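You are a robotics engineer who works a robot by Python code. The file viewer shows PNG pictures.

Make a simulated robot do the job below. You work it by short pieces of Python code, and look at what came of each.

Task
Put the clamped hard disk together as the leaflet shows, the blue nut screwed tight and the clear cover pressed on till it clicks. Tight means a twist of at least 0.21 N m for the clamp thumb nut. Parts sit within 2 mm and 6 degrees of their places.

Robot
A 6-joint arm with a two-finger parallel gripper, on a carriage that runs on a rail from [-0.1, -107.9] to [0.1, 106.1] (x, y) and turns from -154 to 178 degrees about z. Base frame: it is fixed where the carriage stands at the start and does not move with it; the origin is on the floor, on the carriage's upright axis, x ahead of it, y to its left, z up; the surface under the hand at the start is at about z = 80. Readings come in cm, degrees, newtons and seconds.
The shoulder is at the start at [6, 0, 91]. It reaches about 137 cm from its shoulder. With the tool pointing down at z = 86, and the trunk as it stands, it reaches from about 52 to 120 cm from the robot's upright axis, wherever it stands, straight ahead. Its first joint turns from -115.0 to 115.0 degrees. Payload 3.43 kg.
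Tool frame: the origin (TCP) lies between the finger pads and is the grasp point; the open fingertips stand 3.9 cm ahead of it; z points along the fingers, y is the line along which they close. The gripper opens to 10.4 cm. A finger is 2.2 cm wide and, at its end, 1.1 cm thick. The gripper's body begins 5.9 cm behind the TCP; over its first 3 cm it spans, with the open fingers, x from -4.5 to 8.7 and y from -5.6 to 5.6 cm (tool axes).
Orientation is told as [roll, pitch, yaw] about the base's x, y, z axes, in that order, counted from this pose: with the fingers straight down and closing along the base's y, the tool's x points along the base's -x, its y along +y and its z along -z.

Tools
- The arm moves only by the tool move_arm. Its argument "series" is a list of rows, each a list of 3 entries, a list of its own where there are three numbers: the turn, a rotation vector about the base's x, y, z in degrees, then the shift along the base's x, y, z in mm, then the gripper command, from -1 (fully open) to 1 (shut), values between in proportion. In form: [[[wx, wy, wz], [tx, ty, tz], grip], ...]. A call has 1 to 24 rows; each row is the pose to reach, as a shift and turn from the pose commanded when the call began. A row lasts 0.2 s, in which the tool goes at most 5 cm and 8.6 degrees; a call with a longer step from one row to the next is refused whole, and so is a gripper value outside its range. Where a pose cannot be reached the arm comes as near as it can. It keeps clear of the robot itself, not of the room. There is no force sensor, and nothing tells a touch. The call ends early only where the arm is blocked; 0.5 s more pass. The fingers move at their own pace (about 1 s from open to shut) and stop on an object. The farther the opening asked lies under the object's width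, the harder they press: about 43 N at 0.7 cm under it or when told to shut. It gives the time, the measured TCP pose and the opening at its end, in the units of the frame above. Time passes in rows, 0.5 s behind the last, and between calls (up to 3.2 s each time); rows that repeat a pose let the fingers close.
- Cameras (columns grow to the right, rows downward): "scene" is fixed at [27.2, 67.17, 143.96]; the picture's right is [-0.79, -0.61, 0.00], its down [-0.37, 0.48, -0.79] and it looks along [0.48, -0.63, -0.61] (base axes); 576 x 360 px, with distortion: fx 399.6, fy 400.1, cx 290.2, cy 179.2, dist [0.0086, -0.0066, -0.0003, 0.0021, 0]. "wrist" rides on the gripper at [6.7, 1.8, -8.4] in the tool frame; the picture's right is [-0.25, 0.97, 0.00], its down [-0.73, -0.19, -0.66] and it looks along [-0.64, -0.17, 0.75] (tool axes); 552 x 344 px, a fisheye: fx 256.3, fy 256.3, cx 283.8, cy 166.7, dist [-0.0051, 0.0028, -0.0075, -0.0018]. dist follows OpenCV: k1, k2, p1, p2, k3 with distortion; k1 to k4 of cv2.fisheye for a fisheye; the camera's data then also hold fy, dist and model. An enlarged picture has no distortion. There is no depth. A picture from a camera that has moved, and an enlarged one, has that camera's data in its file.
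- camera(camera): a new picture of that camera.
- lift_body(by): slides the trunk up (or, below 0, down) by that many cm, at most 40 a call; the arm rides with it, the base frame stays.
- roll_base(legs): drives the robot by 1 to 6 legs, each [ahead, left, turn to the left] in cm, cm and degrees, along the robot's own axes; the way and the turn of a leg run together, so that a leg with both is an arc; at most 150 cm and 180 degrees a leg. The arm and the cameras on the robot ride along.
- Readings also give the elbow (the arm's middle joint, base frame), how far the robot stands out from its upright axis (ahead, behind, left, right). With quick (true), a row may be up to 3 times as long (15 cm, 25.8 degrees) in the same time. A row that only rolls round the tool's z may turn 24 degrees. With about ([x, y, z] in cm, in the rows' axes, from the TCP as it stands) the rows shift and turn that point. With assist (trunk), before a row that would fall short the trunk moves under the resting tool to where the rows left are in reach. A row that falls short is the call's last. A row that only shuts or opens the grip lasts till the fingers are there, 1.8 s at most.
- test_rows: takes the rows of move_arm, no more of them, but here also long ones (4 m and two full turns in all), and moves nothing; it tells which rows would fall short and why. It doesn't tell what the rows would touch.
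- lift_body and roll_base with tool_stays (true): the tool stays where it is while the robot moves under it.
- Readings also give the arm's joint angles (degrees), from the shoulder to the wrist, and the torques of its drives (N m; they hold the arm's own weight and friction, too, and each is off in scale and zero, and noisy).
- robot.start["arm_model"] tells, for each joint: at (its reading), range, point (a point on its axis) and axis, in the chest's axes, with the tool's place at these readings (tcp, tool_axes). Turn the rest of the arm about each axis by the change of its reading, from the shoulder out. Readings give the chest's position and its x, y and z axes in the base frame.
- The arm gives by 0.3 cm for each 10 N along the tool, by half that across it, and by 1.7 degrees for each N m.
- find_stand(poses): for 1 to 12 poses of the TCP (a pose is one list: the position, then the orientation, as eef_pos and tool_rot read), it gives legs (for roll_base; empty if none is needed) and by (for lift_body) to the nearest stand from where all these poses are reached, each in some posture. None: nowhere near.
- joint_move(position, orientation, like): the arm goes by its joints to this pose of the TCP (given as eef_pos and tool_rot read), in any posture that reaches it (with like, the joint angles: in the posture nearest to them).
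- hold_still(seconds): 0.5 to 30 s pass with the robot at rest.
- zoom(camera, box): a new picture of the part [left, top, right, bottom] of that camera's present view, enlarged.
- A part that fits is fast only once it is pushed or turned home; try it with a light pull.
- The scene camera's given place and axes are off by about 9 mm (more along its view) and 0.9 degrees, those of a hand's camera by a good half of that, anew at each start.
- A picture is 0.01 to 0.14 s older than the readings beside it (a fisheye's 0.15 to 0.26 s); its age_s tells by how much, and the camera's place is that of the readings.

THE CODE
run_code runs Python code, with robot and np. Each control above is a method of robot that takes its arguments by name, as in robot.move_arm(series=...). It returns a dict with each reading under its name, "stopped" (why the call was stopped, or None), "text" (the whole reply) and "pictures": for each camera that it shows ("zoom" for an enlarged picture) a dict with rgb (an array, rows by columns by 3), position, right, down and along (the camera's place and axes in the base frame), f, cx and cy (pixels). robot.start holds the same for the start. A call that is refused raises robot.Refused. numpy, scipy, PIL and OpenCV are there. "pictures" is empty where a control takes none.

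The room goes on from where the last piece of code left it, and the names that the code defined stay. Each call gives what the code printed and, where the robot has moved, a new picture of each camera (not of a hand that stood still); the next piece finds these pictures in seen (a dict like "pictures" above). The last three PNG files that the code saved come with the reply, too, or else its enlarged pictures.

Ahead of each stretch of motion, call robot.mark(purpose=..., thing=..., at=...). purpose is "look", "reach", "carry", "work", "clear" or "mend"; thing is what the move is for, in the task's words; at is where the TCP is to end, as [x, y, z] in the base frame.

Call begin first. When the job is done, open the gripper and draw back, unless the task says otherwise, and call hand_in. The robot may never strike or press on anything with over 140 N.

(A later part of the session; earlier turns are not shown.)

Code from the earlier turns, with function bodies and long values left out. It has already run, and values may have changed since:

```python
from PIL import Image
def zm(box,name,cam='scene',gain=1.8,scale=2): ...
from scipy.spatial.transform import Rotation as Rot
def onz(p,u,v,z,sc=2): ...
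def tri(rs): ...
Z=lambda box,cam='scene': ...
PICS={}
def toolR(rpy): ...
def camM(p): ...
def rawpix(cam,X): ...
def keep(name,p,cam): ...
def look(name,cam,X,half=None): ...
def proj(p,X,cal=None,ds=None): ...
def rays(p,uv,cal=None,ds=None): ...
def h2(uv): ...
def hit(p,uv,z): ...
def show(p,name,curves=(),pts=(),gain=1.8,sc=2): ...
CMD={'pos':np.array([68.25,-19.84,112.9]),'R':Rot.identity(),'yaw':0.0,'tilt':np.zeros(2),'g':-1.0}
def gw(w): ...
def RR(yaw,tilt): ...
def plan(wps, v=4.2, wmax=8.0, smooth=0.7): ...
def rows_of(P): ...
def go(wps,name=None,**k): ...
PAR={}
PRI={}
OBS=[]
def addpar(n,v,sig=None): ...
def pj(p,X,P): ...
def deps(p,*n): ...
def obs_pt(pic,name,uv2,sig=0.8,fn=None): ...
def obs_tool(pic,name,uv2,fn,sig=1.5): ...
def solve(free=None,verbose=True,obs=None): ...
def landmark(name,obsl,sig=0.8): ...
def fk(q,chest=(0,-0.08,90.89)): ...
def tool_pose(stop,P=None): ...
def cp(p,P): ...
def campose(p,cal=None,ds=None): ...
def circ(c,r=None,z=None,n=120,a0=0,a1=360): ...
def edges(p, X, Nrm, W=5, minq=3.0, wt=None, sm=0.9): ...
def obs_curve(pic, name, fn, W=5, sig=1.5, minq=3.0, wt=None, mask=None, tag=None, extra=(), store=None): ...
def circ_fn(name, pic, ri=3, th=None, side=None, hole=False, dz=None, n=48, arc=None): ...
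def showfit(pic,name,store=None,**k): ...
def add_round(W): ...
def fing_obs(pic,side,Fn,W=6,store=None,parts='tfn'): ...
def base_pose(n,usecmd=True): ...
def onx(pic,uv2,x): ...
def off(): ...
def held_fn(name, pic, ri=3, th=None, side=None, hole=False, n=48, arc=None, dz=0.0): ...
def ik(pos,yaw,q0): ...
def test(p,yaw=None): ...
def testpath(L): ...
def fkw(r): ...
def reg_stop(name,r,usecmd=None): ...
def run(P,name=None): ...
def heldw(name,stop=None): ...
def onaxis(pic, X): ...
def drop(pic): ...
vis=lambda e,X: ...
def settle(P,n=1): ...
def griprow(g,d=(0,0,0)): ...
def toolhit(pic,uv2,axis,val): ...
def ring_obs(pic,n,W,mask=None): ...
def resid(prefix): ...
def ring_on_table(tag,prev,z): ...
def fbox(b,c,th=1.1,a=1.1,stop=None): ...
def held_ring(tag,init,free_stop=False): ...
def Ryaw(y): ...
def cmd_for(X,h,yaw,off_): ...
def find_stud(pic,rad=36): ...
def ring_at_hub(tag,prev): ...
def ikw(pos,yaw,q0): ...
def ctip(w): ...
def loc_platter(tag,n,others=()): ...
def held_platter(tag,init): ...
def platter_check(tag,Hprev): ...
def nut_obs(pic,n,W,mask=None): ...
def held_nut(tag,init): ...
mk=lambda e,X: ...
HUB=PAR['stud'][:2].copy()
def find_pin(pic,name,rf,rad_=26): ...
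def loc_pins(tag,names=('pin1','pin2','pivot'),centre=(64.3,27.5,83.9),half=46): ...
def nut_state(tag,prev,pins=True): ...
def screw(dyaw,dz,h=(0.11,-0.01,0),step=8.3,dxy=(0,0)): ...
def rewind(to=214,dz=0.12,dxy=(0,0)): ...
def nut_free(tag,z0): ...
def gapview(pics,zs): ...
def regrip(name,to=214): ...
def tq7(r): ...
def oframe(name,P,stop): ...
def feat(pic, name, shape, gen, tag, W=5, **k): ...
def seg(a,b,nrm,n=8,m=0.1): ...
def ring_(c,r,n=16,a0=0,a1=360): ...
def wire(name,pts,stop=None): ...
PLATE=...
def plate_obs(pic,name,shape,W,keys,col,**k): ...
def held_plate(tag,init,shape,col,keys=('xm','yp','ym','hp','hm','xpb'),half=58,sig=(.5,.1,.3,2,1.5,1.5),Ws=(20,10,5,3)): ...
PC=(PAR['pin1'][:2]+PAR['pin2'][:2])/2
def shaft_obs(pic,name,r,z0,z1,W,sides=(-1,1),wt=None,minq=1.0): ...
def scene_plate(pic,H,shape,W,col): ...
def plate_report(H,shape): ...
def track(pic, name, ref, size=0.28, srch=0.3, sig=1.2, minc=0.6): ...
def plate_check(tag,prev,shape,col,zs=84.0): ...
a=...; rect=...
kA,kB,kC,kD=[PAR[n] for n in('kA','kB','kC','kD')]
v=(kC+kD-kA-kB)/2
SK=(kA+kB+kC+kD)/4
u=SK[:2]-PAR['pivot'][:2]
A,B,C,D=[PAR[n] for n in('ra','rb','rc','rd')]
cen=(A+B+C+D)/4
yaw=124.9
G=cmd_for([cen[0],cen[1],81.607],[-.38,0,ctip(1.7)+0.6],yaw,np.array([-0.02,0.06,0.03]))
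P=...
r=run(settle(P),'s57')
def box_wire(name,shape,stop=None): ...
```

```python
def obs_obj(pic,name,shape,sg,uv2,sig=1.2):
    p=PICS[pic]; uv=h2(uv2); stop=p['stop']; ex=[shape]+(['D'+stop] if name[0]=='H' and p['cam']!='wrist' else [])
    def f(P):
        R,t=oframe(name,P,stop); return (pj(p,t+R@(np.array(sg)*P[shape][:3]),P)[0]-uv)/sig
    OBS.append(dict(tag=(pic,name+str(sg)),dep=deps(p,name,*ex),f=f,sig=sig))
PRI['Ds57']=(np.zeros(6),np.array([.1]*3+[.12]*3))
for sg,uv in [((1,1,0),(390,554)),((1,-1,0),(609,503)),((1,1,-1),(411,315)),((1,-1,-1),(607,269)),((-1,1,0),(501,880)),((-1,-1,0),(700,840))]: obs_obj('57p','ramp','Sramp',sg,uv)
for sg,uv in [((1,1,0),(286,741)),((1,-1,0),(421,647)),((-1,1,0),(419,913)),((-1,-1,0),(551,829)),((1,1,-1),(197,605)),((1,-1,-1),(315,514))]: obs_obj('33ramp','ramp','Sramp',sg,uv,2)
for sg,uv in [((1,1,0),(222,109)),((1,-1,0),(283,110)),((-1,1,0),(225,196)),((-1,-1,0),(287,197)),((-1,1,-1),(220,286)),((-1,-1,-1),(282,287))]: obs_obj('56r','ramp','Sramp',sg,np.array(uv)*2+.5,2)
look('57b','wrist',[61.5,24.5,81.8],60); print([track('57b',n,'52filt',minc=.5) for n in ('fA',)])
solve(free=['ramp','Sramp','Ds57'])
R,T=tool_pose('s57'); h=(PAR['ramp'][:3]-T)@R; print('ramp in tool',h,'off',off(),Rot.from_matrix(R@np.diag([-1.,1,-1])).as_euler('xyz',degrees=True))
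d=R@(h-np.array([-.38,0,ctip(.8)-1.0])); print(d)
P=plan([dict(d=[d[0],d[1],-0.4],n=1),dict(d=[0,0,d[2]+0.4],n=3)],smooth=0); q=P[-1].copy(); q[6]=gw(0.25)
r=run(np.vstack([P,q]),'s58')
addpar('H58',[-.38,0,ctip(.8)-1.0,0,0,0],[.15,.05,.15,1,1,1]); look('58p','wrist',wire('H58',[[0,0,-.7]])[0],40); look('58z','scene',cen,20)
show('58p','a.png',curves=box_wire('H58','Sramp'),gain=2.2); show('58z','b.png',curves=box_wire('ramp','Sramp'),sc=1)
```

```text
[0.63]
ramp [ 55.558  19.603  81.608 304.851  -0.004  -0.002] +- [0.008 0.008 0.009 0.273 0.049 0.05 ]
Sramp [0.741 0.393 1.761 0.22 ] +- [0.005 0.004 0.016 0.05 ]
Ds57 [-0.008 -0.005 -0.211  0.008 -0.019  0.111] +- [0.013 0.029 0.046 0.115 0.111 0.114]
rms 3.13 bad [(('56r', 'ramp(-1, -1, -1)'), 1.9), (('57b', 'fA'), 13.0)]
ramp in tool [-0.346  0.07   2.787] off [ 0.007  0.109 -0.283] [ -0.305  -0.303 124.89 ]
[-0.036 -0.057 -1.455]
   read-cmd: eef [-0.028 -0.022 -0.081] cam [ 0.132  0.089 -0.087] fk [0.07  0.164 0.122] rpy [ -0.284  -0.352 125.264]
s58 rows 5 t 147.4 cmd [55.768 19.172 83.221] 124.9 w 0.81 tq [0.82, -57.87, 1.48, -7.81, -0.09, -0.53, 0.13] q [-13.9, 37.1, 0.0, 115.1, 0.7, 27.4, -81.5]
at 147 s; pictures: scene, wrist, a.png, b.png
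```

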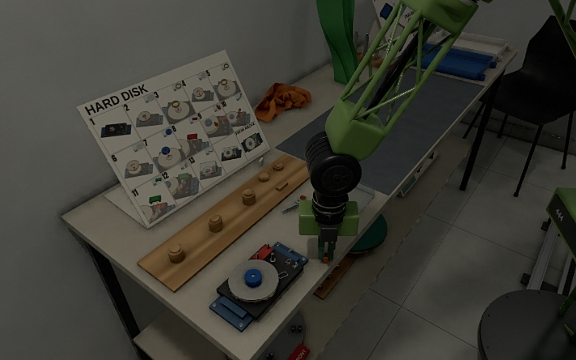

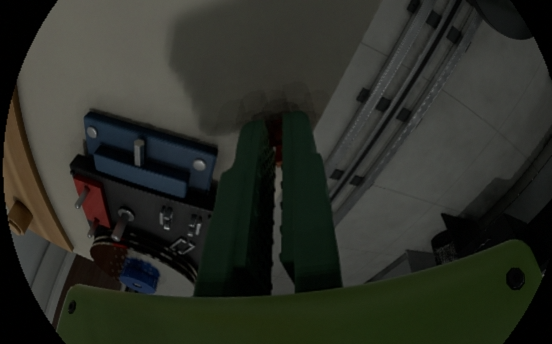

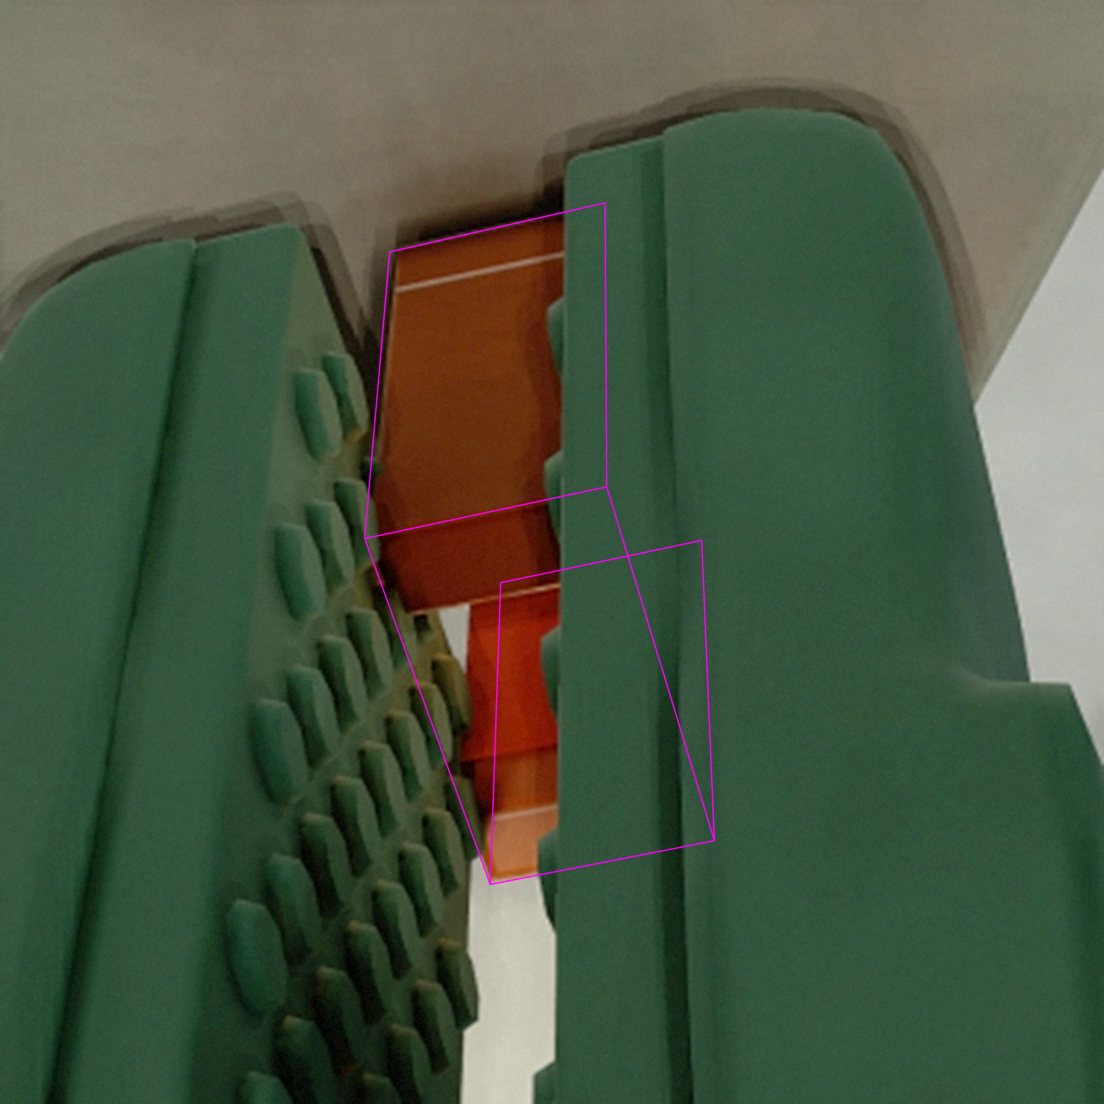

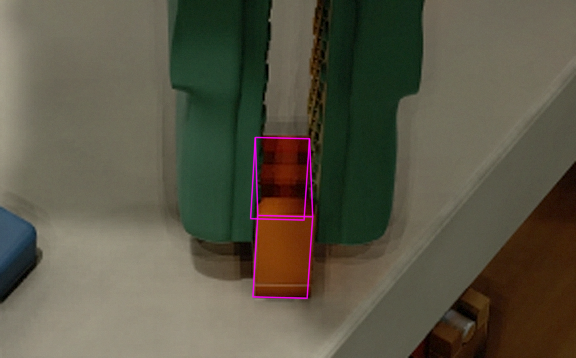

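```python
OBS[:]=[o for o in OBS if o['tag']!=('57b','fA')]
look('58b','wrist',[62.5,24.5,81.8],66)
L=['bolt1','bolt2','pin1','pin2','pivot','fA','fB','fC','fD','kA','kB']
show('58b','a.png',pts=[proj(PICS['58b'],[PAR[n] for n in L])]); print(dict(zip(L,np.round((proj(PICS['58b'],[PAR[n] for n in L])+.5)*2-.5).tolist())))
```

```text
{'bolt1': [307.0, 191.0], 'bolt2': [1093.0, 403.0], 'pin1': [147.0, 680.0], 'pin2': [248.0, 876.0], 'pivot': [491.0, 860.0], 'fA': [887.0, 701.0], 'fB': [883.0, 758.0], 'fC': [1037.0, 734.0], 'fD': [1027.0, 788.0], 'kA': [971.0, 817.0], 'kB': [1046.0, 851.0]}
at 147 s; pictures: a.png
```

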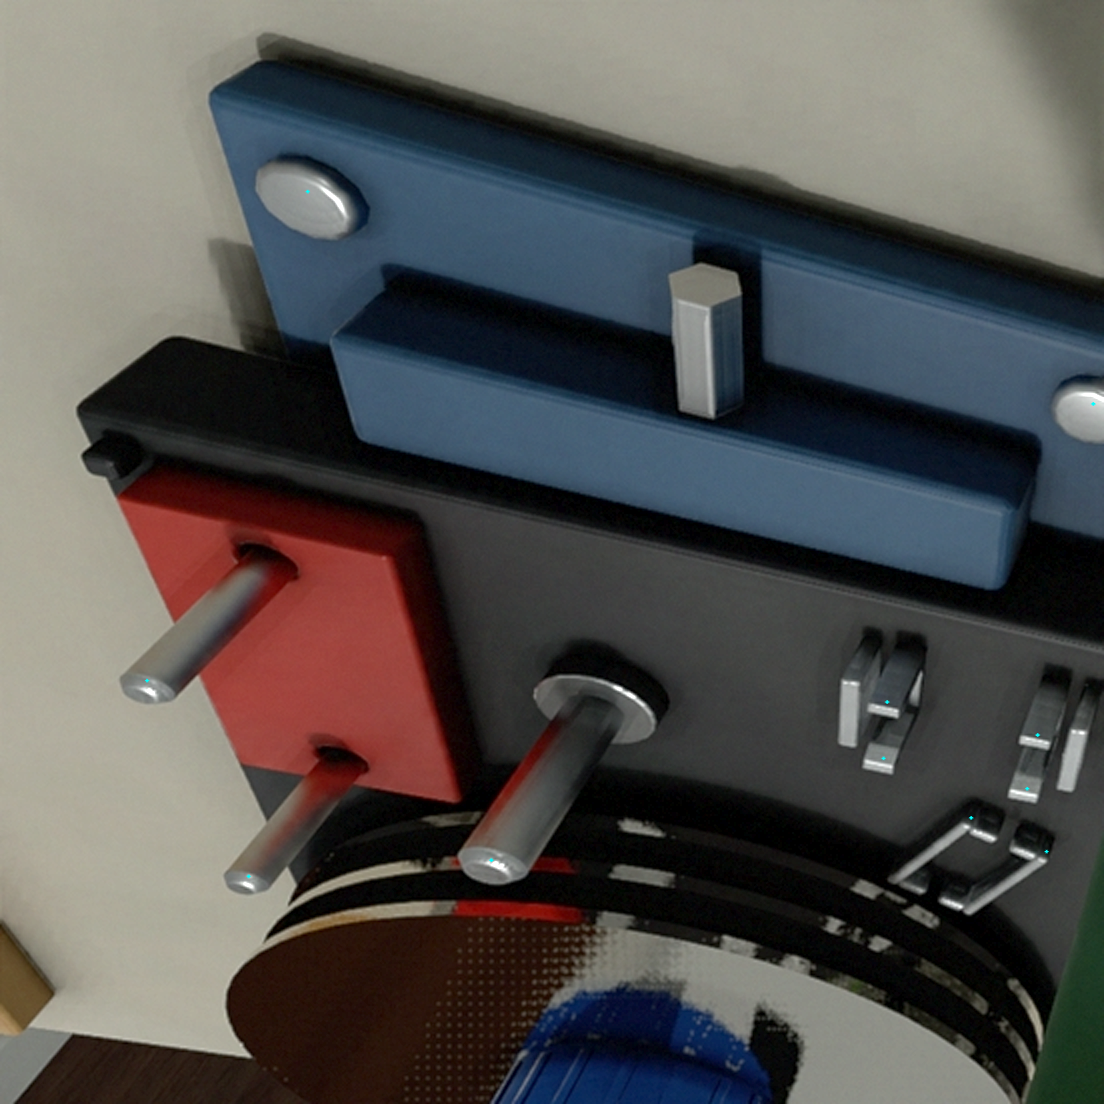

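```python
print(PLATE.keys(), PAR['Sred'],PAR['ramp'],PAR['Sramp'],PAR['H58'],PAR['Ds58'])
show(PICS['58b'],'a.png',pts=[proj(PICS['58b'],np.array([PAR[n][:3] for n in ['fA','fB','fC','fD','pin1','pin2','pivot','bolt1','kA','kB','kC','kD']]))]) if False else None
```

```text
dict_keys(['xp', 'xm', 'yp', 'ym', 'hp', 'hm', 'xpb']) [2.194 1.099 1.699 0.242 0.436] [ 55.558  19.603  81.608 304.851  -0.004  -0.002] [0.741 0.393 1.761 0.22 ] [-0.38   0.     1.332  0.     0.     0.   ] [0. 0. 0. 0. 0. 0.]
at 147 s; pictures: none, as the robot has not moved
```

```python
for n,uv in dict(fA=(885,710),fB=(879,767),fC=(1035,744),fD=(1023,796),pin1=(145,692),pin2=(245,886),pivot=(491,872),bolt1=(305,199)).items():
    print(n,uv,(proj(PICS['58b'],PAR[n][:3])[0]+.5)*2-.5)
    obs_pt('58b',n,uv,1.5)
PRI['Ds58']=(np.zeros(6),np.array([.1]*3+[.12]*3))
solve(free=['Ds58'])
R,t=tool_pose('s58'); print(t, off(), R.T@(PAR['ramp'][:3]-t))
show('58b','a.png',pts=[proj(PICS['58b'],np.array([PAR[n][:3] for n in ['fA','fB','fC','fD','pin1','pin2','pivot','bolt1','kA','kB','kC','kD']]))],sc=2)
show('58p','b.png',curves=box_wire('ramp','Sramp'))
show('58z','c.png',curves=box_wire('ramp','Sramp'))
```

```text
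fA (885, 710) [886.707 701.485]
fB (879, 767) [883.053 757.891]
fC (1035, 744) [1037.202  734.499]
fD (1023, 796) [1026.719  788.156]
pin1 (145, 692) [146.649 680.04 ]
pin2 (245, 886) [248.164 875.892]
pivot (491, 872) [490.901 859.717]
bolt1 (305, 199) [307.213 191.059]
Ds58 [ 0.007 -0.067 -0.061 -0.023  0.013 -0.007] +- [0.021 0.036 0.029 0.112 0.103 0.106]
rms 0.47 bad []
[55.833 19.182 83.151] [ 0.065  0.01  -0.07 ] [-0.492 -0.012  1.546]
at 147 s; pictures: a.png, b.png, c.png
```

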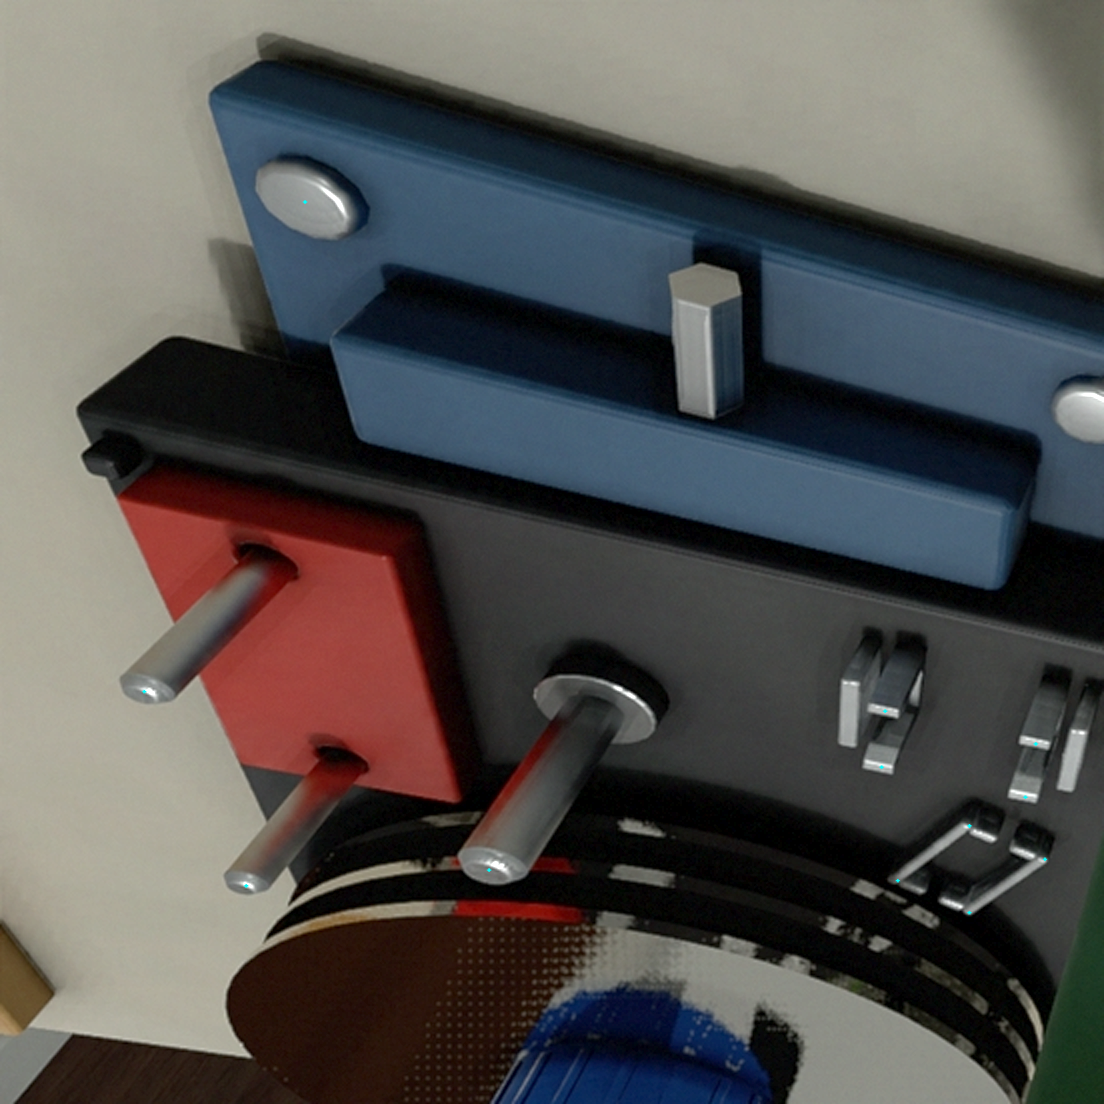

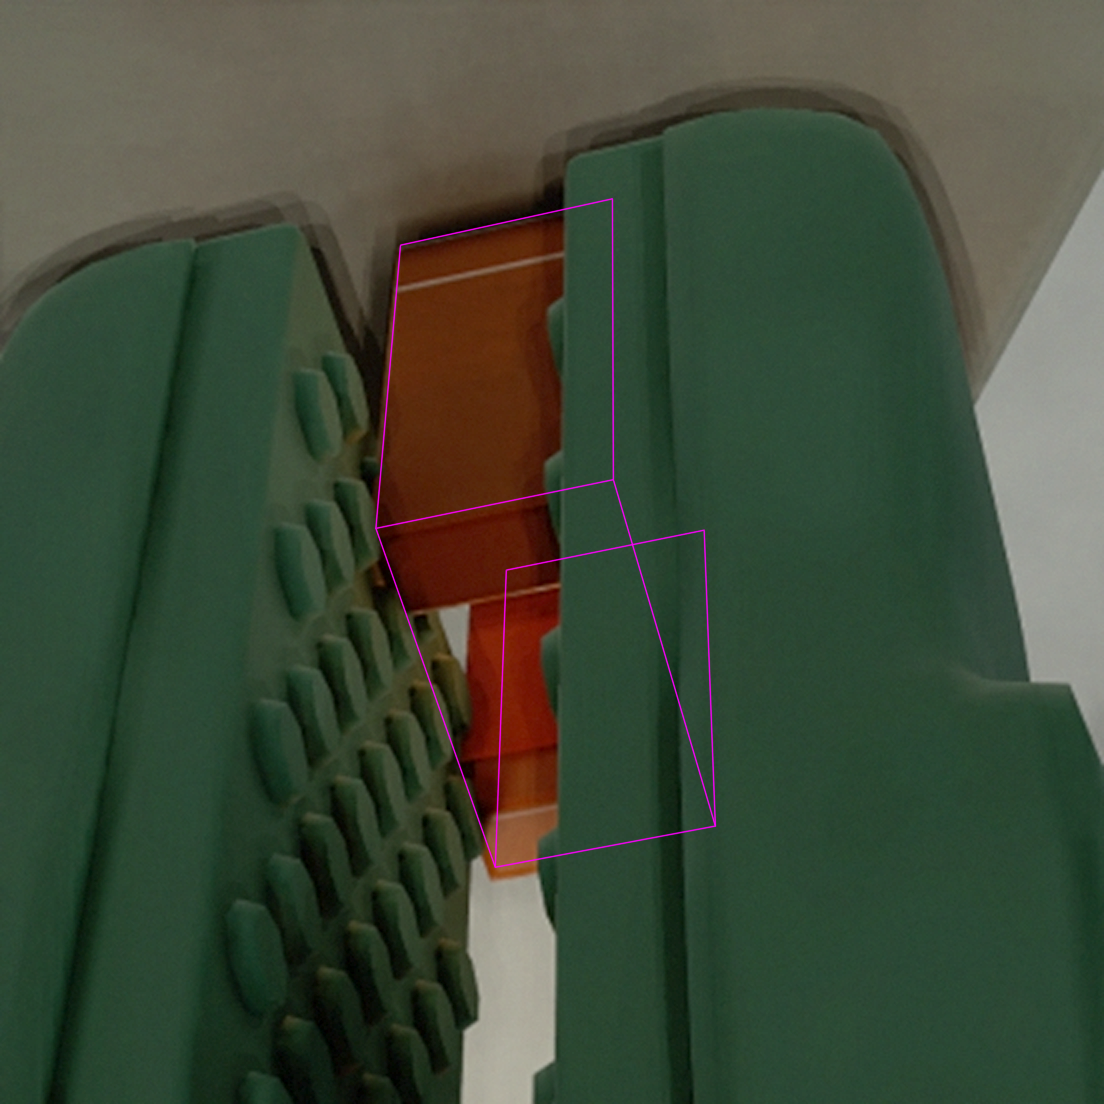

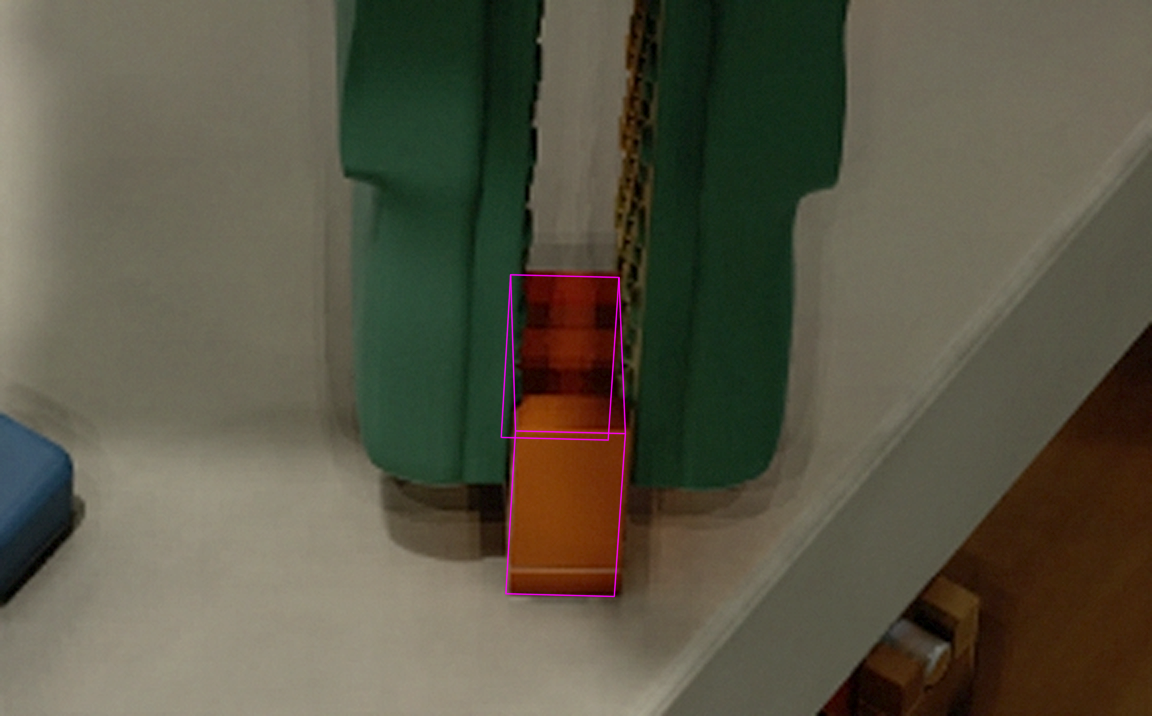

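```python
def obs_corner(pic,name,shape,uv,sig=2.0):
    best=None; st=PICS[pic]['stop']
    for sg in [(a,b,c) for a in(1,-1) for b in (1,-1) for c in (0,-1)]:
        X=wire(name,[np.array(sg)*PAR[shape][:3]],st)[0]; d=np.linalg.norm((proj(PICS[pic],X)[0]+.5)*2-.5-uv)
        if best is None or d<best[0]: best=(d,sg)
    obs_obj(pic,name,shape,best[1],uv,sig); return best
addpar('H58',[-.49,0,1.546,0,0,0],[.1,.03,.08,.7,.7,1])
for uv in [(400,250),(377,537),(492,880)]: print(obs_corner('58p','H58','Sramp',uv,2.5))
for uv in [(507,595),(617,597),(514,433),(626,432),(619,272)]: print(obs_corner('58z','H58','Sramp',uv,1.2))
solve(free=['H58','Ds58'])
print(wire('H58',[[0,0,0],[0,0,-1.761]]),off())
a=show('58p',None,curves=box_wire('H58','Sramp'),sc=1);b=show('58z',None,curves=box_wire('H58','Sramp'),sc=1); b=np.pad(b,((0,a.shape[0]-b.shape[0]),(0,0),(0,0))); Image.fromarray(np.hstack([a,b])).save('a.png')
print([ (n,PAR[n]) for n in ['kA','kB','kC','kD']])
show('52sock','b.png',pts=[proj(PICS['52sock'],np.array([PAR[n][:3] for n in ['kA','kB','kC','kD']]))])
show('52ss','c.png',pts=[proj(PICS['52ss'],np.array([PAR[n][:3] for n in ['kA','kB','kC','kD']]))])
```

```text
(np.float64(3.027201654176873), (1, 1, -1))
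(np.float64(9.862463107017167), (1, 1, 0))
(np.float64(14.912344476433187), (-1, 1, 0))
(np.float64(1.1973047798034289), (-1, 1, -1))
(np.float64(1.9949885046215938), (-1, -1, -1))
(np.float64(4.638263163034221), (-1, 1, 0))
(np.float64(1.2940637462105649), (-1, -1, 0))
(np.float64(4.987439614698408), (1, -1, 0))
H58 [-0.514 -0.017  1.525 -0.173 -0.511 -0.3  ] +- [0.018 0.012 0.024 0.424 0.362 0.493]
Ds58 [ 0.002 -0.068 -0.058 -0.027  0.019 -0.024] +- [0.014 0.024 0.022 0.111 0.101 0.101]
rms 0.61 bad []
[[55.545 19.621 81.632]
 [55.538 19.618 79.871]] [ 0.06   0.009 -0.067]
[('kA', array([59.377, 28.224, 82.162])), ('kB', array([58.447, 28.644, 82.169])), ('kC', array([59.193, 30.233, 82.206])), ('kD', array([60.108, 29.85 , 82.155]))]
at 147 s; pictures: a.png, b.png, c.png
```

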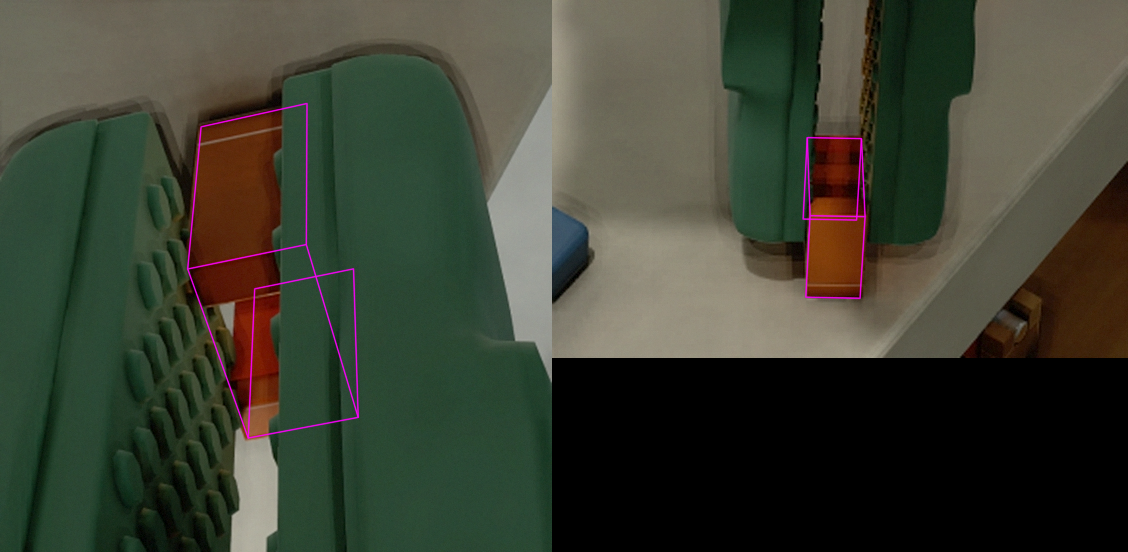

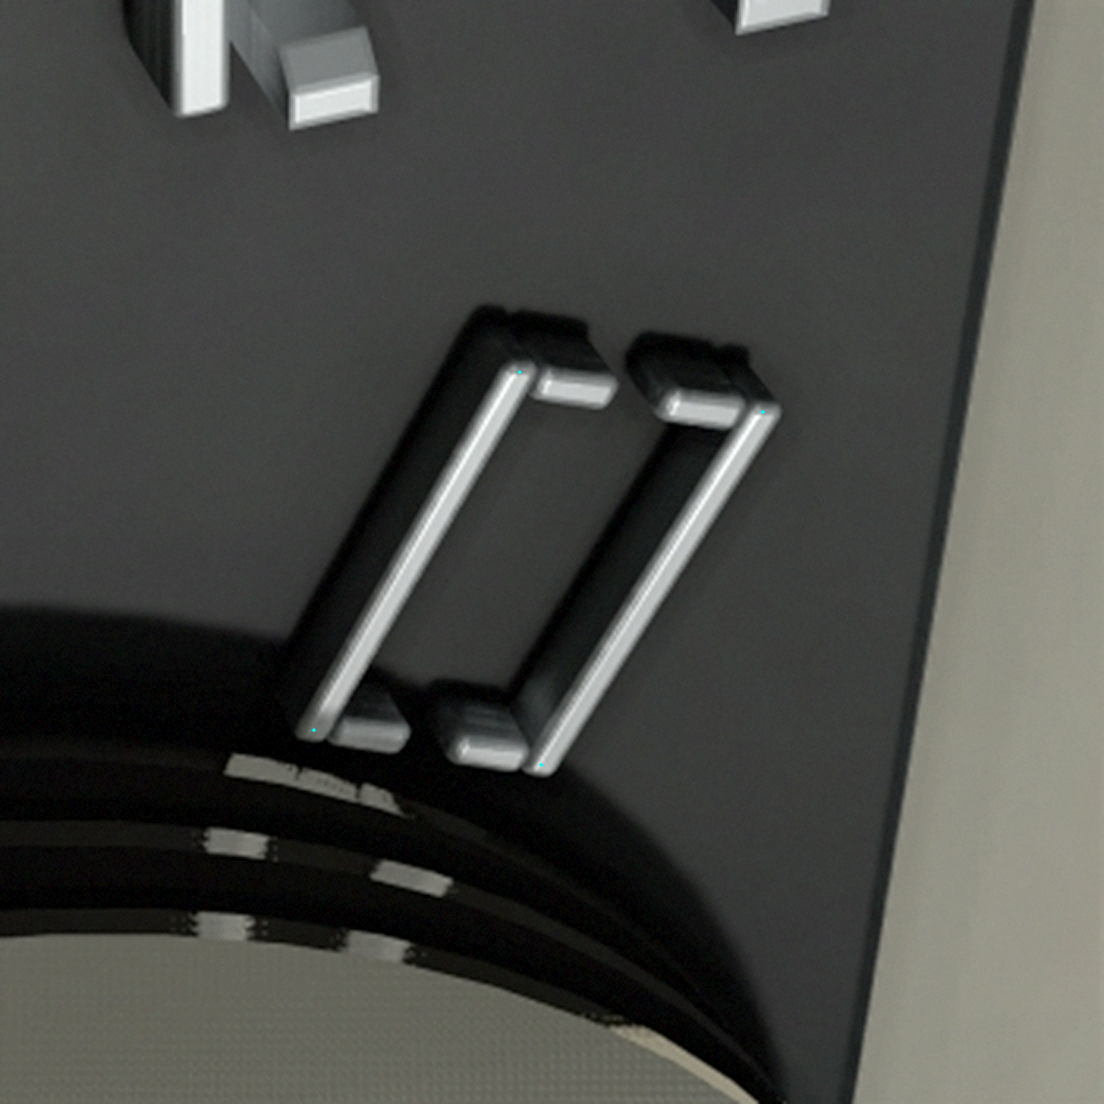

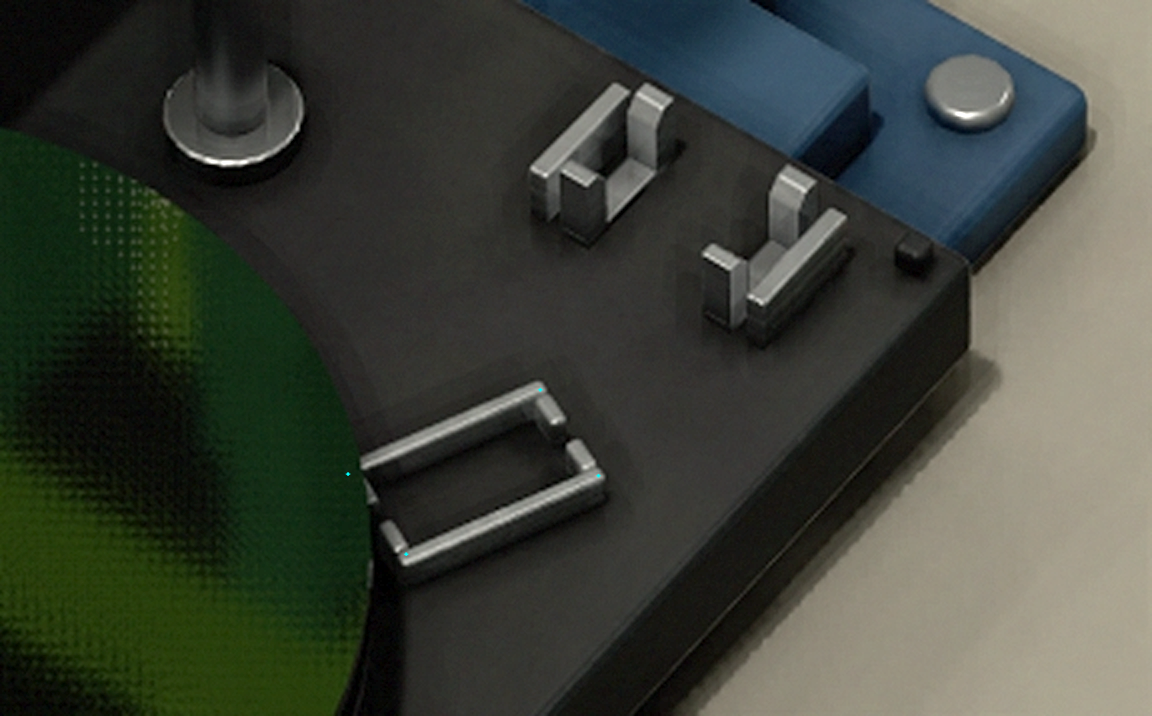

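```python
SK=np.array([59.281,29.238]); U=np.array([np.cos(np.radians(65.4)),np.sin(np.radians(65.4)),0]); V=np.array([-U[1],U[0],0])
h=PAR['H58'][:3].copy()
tgt=cmd_for([SK[0],SK[1],82.17+0.45+1.761],h,65.4,np.array([0,0.05,0]))-0.06*U
print(tgt)
robot.mark(purpose='carry',thing='orange ramp',at=[float(x) for x in tgt-[0,0,0.8]])
P=plan([dict(d=[0.15,0.5,3.4],yaw=118,v=2.2),dict(p=tgt+[-0.25,-0.6,1.6],yaw=66),dict(p=tgt+[0,0,1.0],yaw=65.4,v=1),dict(p=tgt,v=0.7)])
print(np.round(P[:,:4],2))
r=run(settle(P),'s59')
addpar('H59',PAR['H58'],[.05,.03,.05,.7,.7,.7])
look('59p','wrist',wire('H59',[[0,0,-1.3]])[0],46); look('59w','wrist',[61,27.5,82.3],92); look('59z','scene',[59.3,29.2,82.8],24)
LM=['fA','fB','fC','fD','pin1','pin2','pivot','kA','kB','kC','kD']
def lm(pic,names=LM): return [proj(PICS[pic],np.array([PAR[n][:3] for n in names]))]
show('59p','a.png',curves=box_wire('H59','Sramp'),pts=lm('59p'),gain=2.5)
show('59w','b.png',curves=box_wire('H59','Sramp'),pts=lm('59w'),gain=2.2)
show('59z','c.png',curves=box_wire('H59','Sramp'),pts=lm('59z'),gain=2.2)
```

```text
[59.027 28.673 85.906]
[[ 55.79  19.25  83.75 123.82]
 [ 55.88  19.53  85.22 120.47]
 [ 56.11  20.22  86.45 114.86]
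 [ 56.49  21.35  86.8  107.62]
 [ 56.91  22.58  86.93  99.99]
 [ 57.33  23.82  87.06  92.36]
 [ 57.75  25.05  87.19  84.72]
 [ 58.17  26.28  87.32  77.09]
 [ 58.57  27.46  87.38  70.09]
 [ 58.88  28.3   87.14  66.21]
 [ 59.01  28.63  86.57  65.44]
 [ 59.03  28.67  86.08  65.4 ]
 [ 59.03  28.67  85.91  65.4 ]]
   read-cmd: eef [-0.137 -0.023 -0.126] cam [-0.009 -0.096 -0.111] fk [-0.096  0.005  0.1  ] rpy [-0.401 -0.312 65.674]
s59 rows 14 t 150.3 cmd [59.027 28.673 85.906] 65.4 w 0.81 tq [0.78, -63.6, 1.02, -10.36, -0.08, -0.62, 0.2] q [-17.3, 40.0, 0.0, 102.2, -0.5, 37.4, -17.5]
at 150 s; pictures: scene, wrist, a.png, b.png, c.png
```

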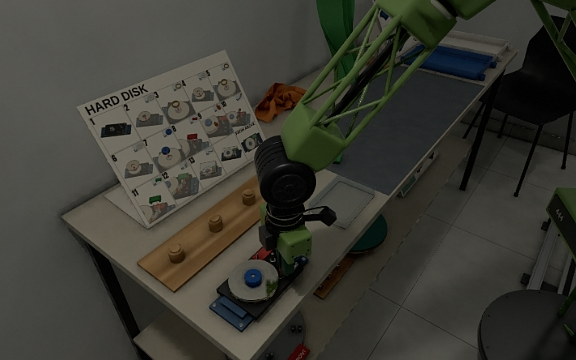

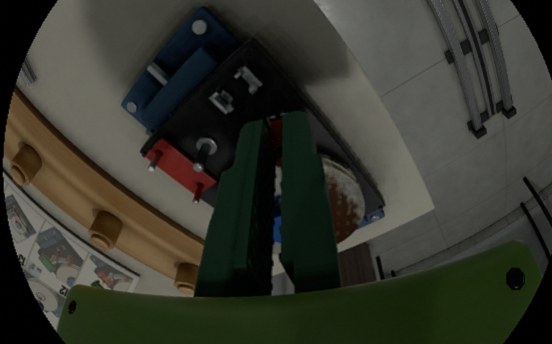

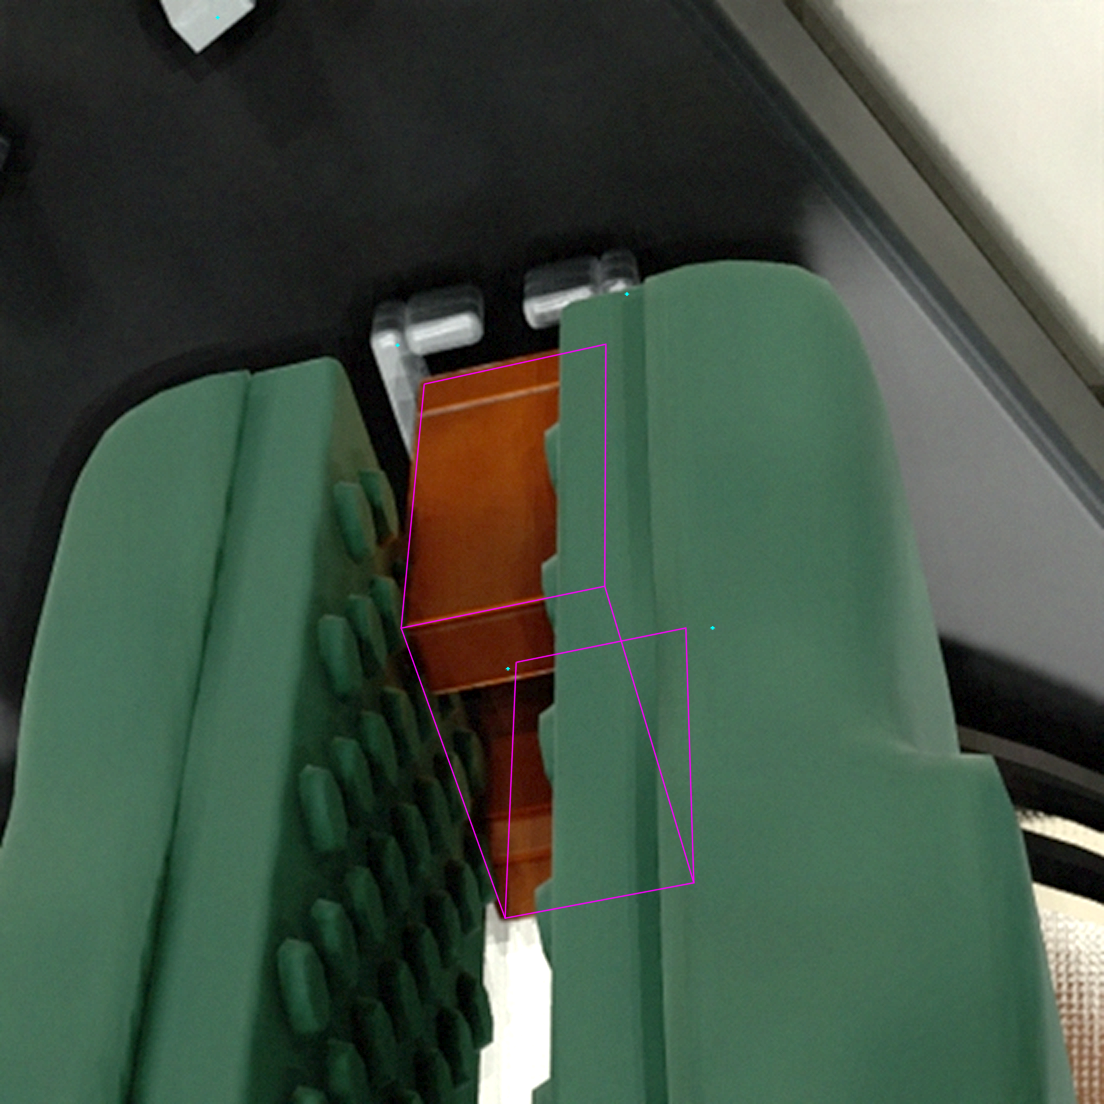

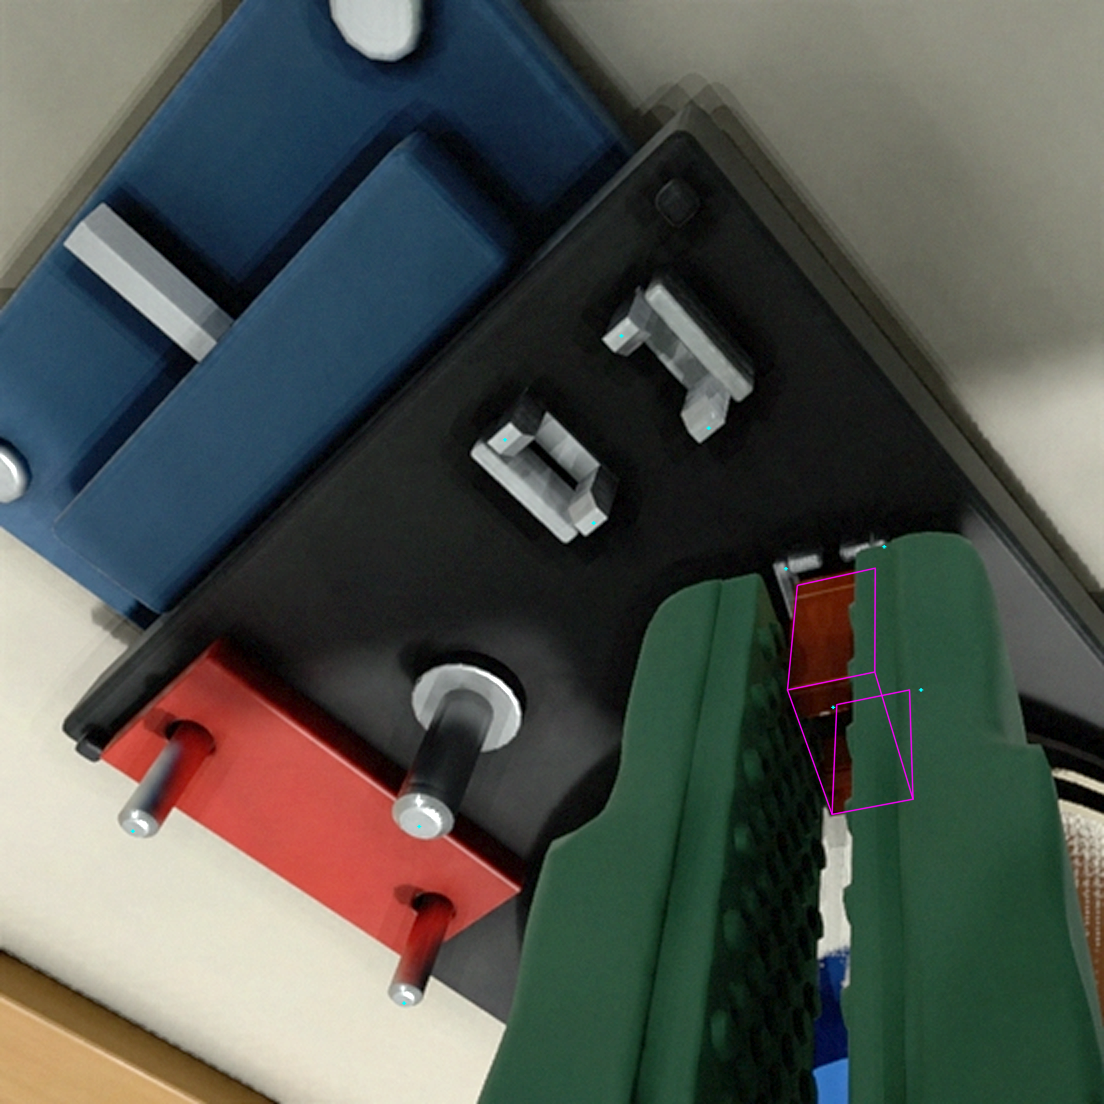

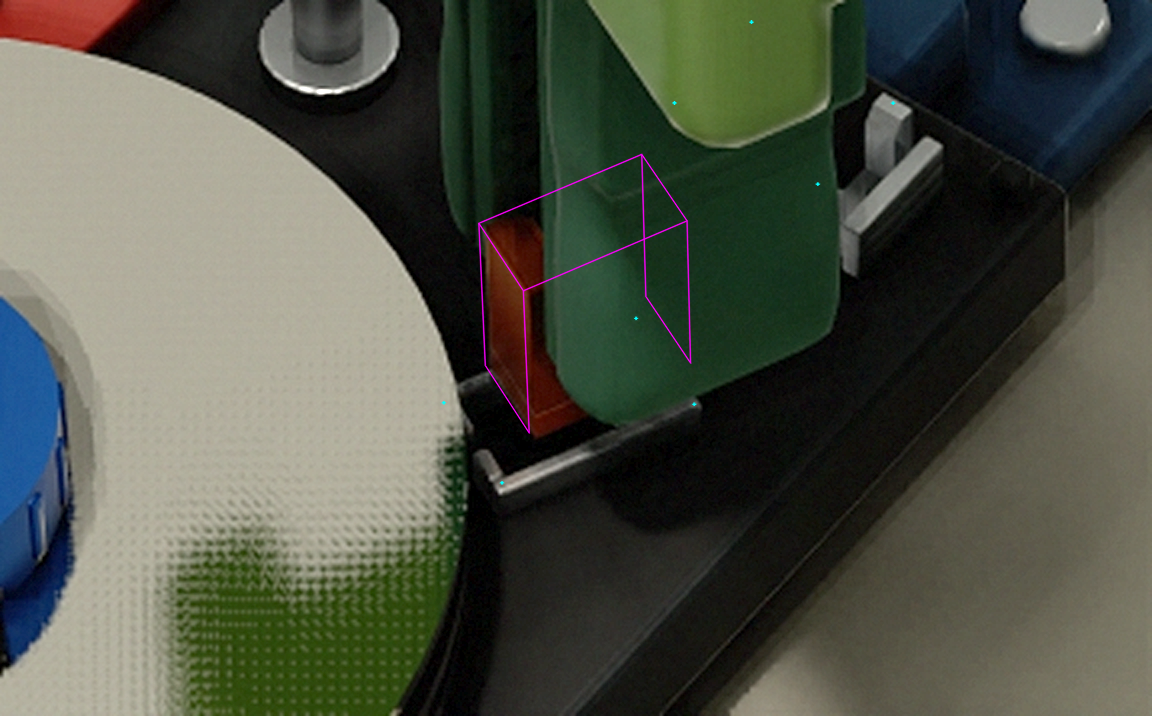

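```python
PRI['Ds59']=(np.zeros(6),np.array([.1]*3+[.15]*3))
for n,uv in dict(fA=(510,438),fB=(591,521),fC=(622,338),pivot=(423,817),pin1=(138,823),pin2=(406,995)).items(): obs_pt('59w',n,uv,1.5)
obs_pt('59p','kA',(389,341),2.0)
for uv in [(421,377),(405,627),(503,916)]: print(obs_corner('59p','H59','Sramp',uv,2.5))
for uv in [(534,436),(486,224)]: print(obs_corner('59z','H59','Sramp',uv,1.5))
solve(free=['Ds59','H59'])
def ramp_rep(H):
    X=wire(H,[[0,0,-1.761],[0.741,0,-1.761],[-0.741,0,-1.761],[0,0,0]]); d=X-np.r_[SK,82.17]
    print('u',d@U,'v',d@V,'z',d[:,2],'off',off()); return d
d=ramp_rep('H59')
inner=np.array([np.r_[SK,82.17]+a*0.81*U+b*0.435*V for a,b in[(1,1),(1,-1),(-1,-1),(-1,1),(1,1)]])
a=show('59p',None,curves=box_wire('H59','Sramp')+[inner],pts=lm('59p'),gain=2.5)[200:700,250:800];b=show('59z',None,curves=box_wire('H59','Sramp')+[inner],pts=lm('59z'),gain=2.5)[100:600,350:900]
Image.fromarray(np.hstack([a,b])).save('a.png')
```

```text
(np.float64(7.183614124563978), (1, 1, -1))
(np.float64(4.369962878270235), (1, 1, 0))
(np.float64(2.341553727372758), (-1, 1, 0))
(np.float64(6.401471922586472), (-1, -1, -1))
(np.float64(7.695594350564413), (-1, 1, 0))
Ds59 [-0.066 -0.018  0.123 -0.049 -0.116  0.051] +- [0.02  0.015 0.033 0.144 0.14  0.12 ]
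H59 [-0.538 -0.014  1.584 -0.062 -0.426 -0.617] +- [0.02  0.013 0.028 0.543 0.527 0.521]
rms 0.82 bad []
u [-0.194 -0.935  0.547 -0.185] v [0.077 0.074 0.081 0.081] z [0.479 0.483 0.475 2.24 ] off [-0.147 -0.056  0.084]
at 150 s; pictures: a.png
```

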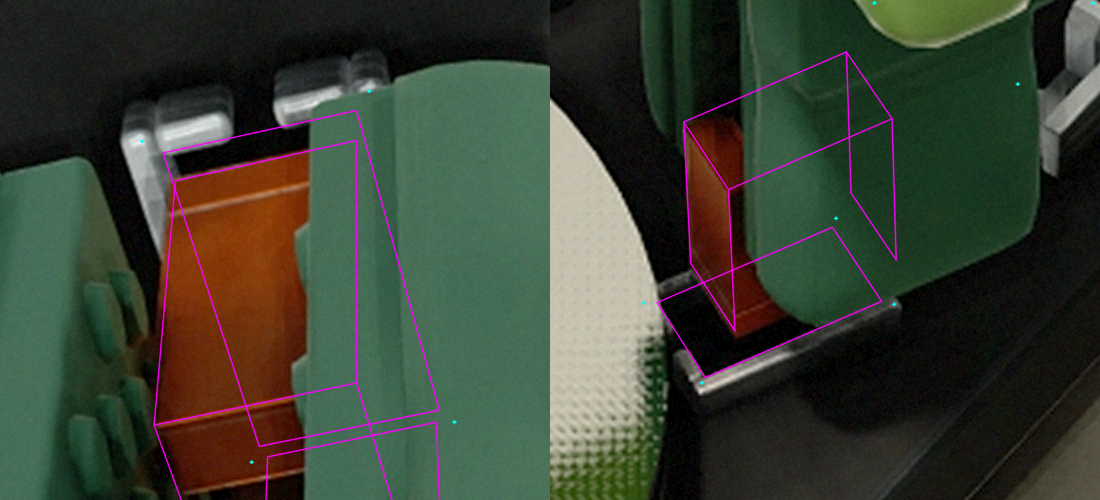

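```python
dv=0.19*U-0.08*V+[0,0,-0.33]
robot.mark(purpose='carry',thing='orange ramp',at=[float(x) for x in CMD['pos']+dv-[0,0,0.5]])
r=run(settle(plan([dict(d=dv,n=2)],smooth=0)),'s60')
addpar('H60',PAR['H59'],[.03,.02,.03,.5,.5,.5])
look('60p','wrist',wire('H60',[[0,0,-1.3]])[0],46); look('60w','wrist',[61,27.5,82.3],92); look('60z','scene',[59.3,29.2,82.8],24)
PRI['Ds60']=(np.zeros(6),np.array([.1]*3+[.15]*3))
print([track('60w',n,'59w') for n in ('fA','fB','fC','fD','pivot','pin1','pin2')])
solve(free=['Ds60'])
d=ramp_rep('H60')
a=show('60p',None,curves=box_wire('H60','Sramp')+[inner],pts=lm('60p'),gain=2.5)[200:700,250:800];b=show('60z',None,curves=box_wire('H60','Sramp')+[inner],pts=lm('60z'),gain=2.5)[100:600,350:900]
a2=show('60p',None,gain=2.5)[200:700,250:800];b2=show('60z',None,gain=3.5)[100:600,350:900]
Image.fromarray(np.vstack([np.hstack([a,b]),np.hstack([a2,b2])])).save('a.png')
```

```text
read-cmd: eef [-0.109 -0.033 -0.196] cam [ 0.112 -0.083 -0.098] fk [-0.003  0.114  0.088] rpy [-0.382 -0.294 65.732]
s60 rows 3 t 151.0 cmd [59.179 28.813 85.576] 65.4 w 0.81 tq [1.53, -65.17, 1.44, -11.21, -0.1, -0.71, 0.05] q [-17.3, 40.4, 0.0, 101.8, -0.5, 37.4, -17.6]
[0.99, 1.0, 0.99, 1.0, 0.92, 0.99, 0.99]
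Ds60 [-0.142 -0.03   0.159 -0.011 -0.063  0.002] +- [0.021 0.014 0.036 0.146 0.144 0.11 ]
rms 0.32 bad []
u [ 0.021 -0.72   0.762  0.031] v [0.008 0.005 0.012 0.009] z [0.162 0.166 0.158 1.923] off [-0.141 -0.031  0.097]
at 151 s; pictures: scene, wrist, a.png
```

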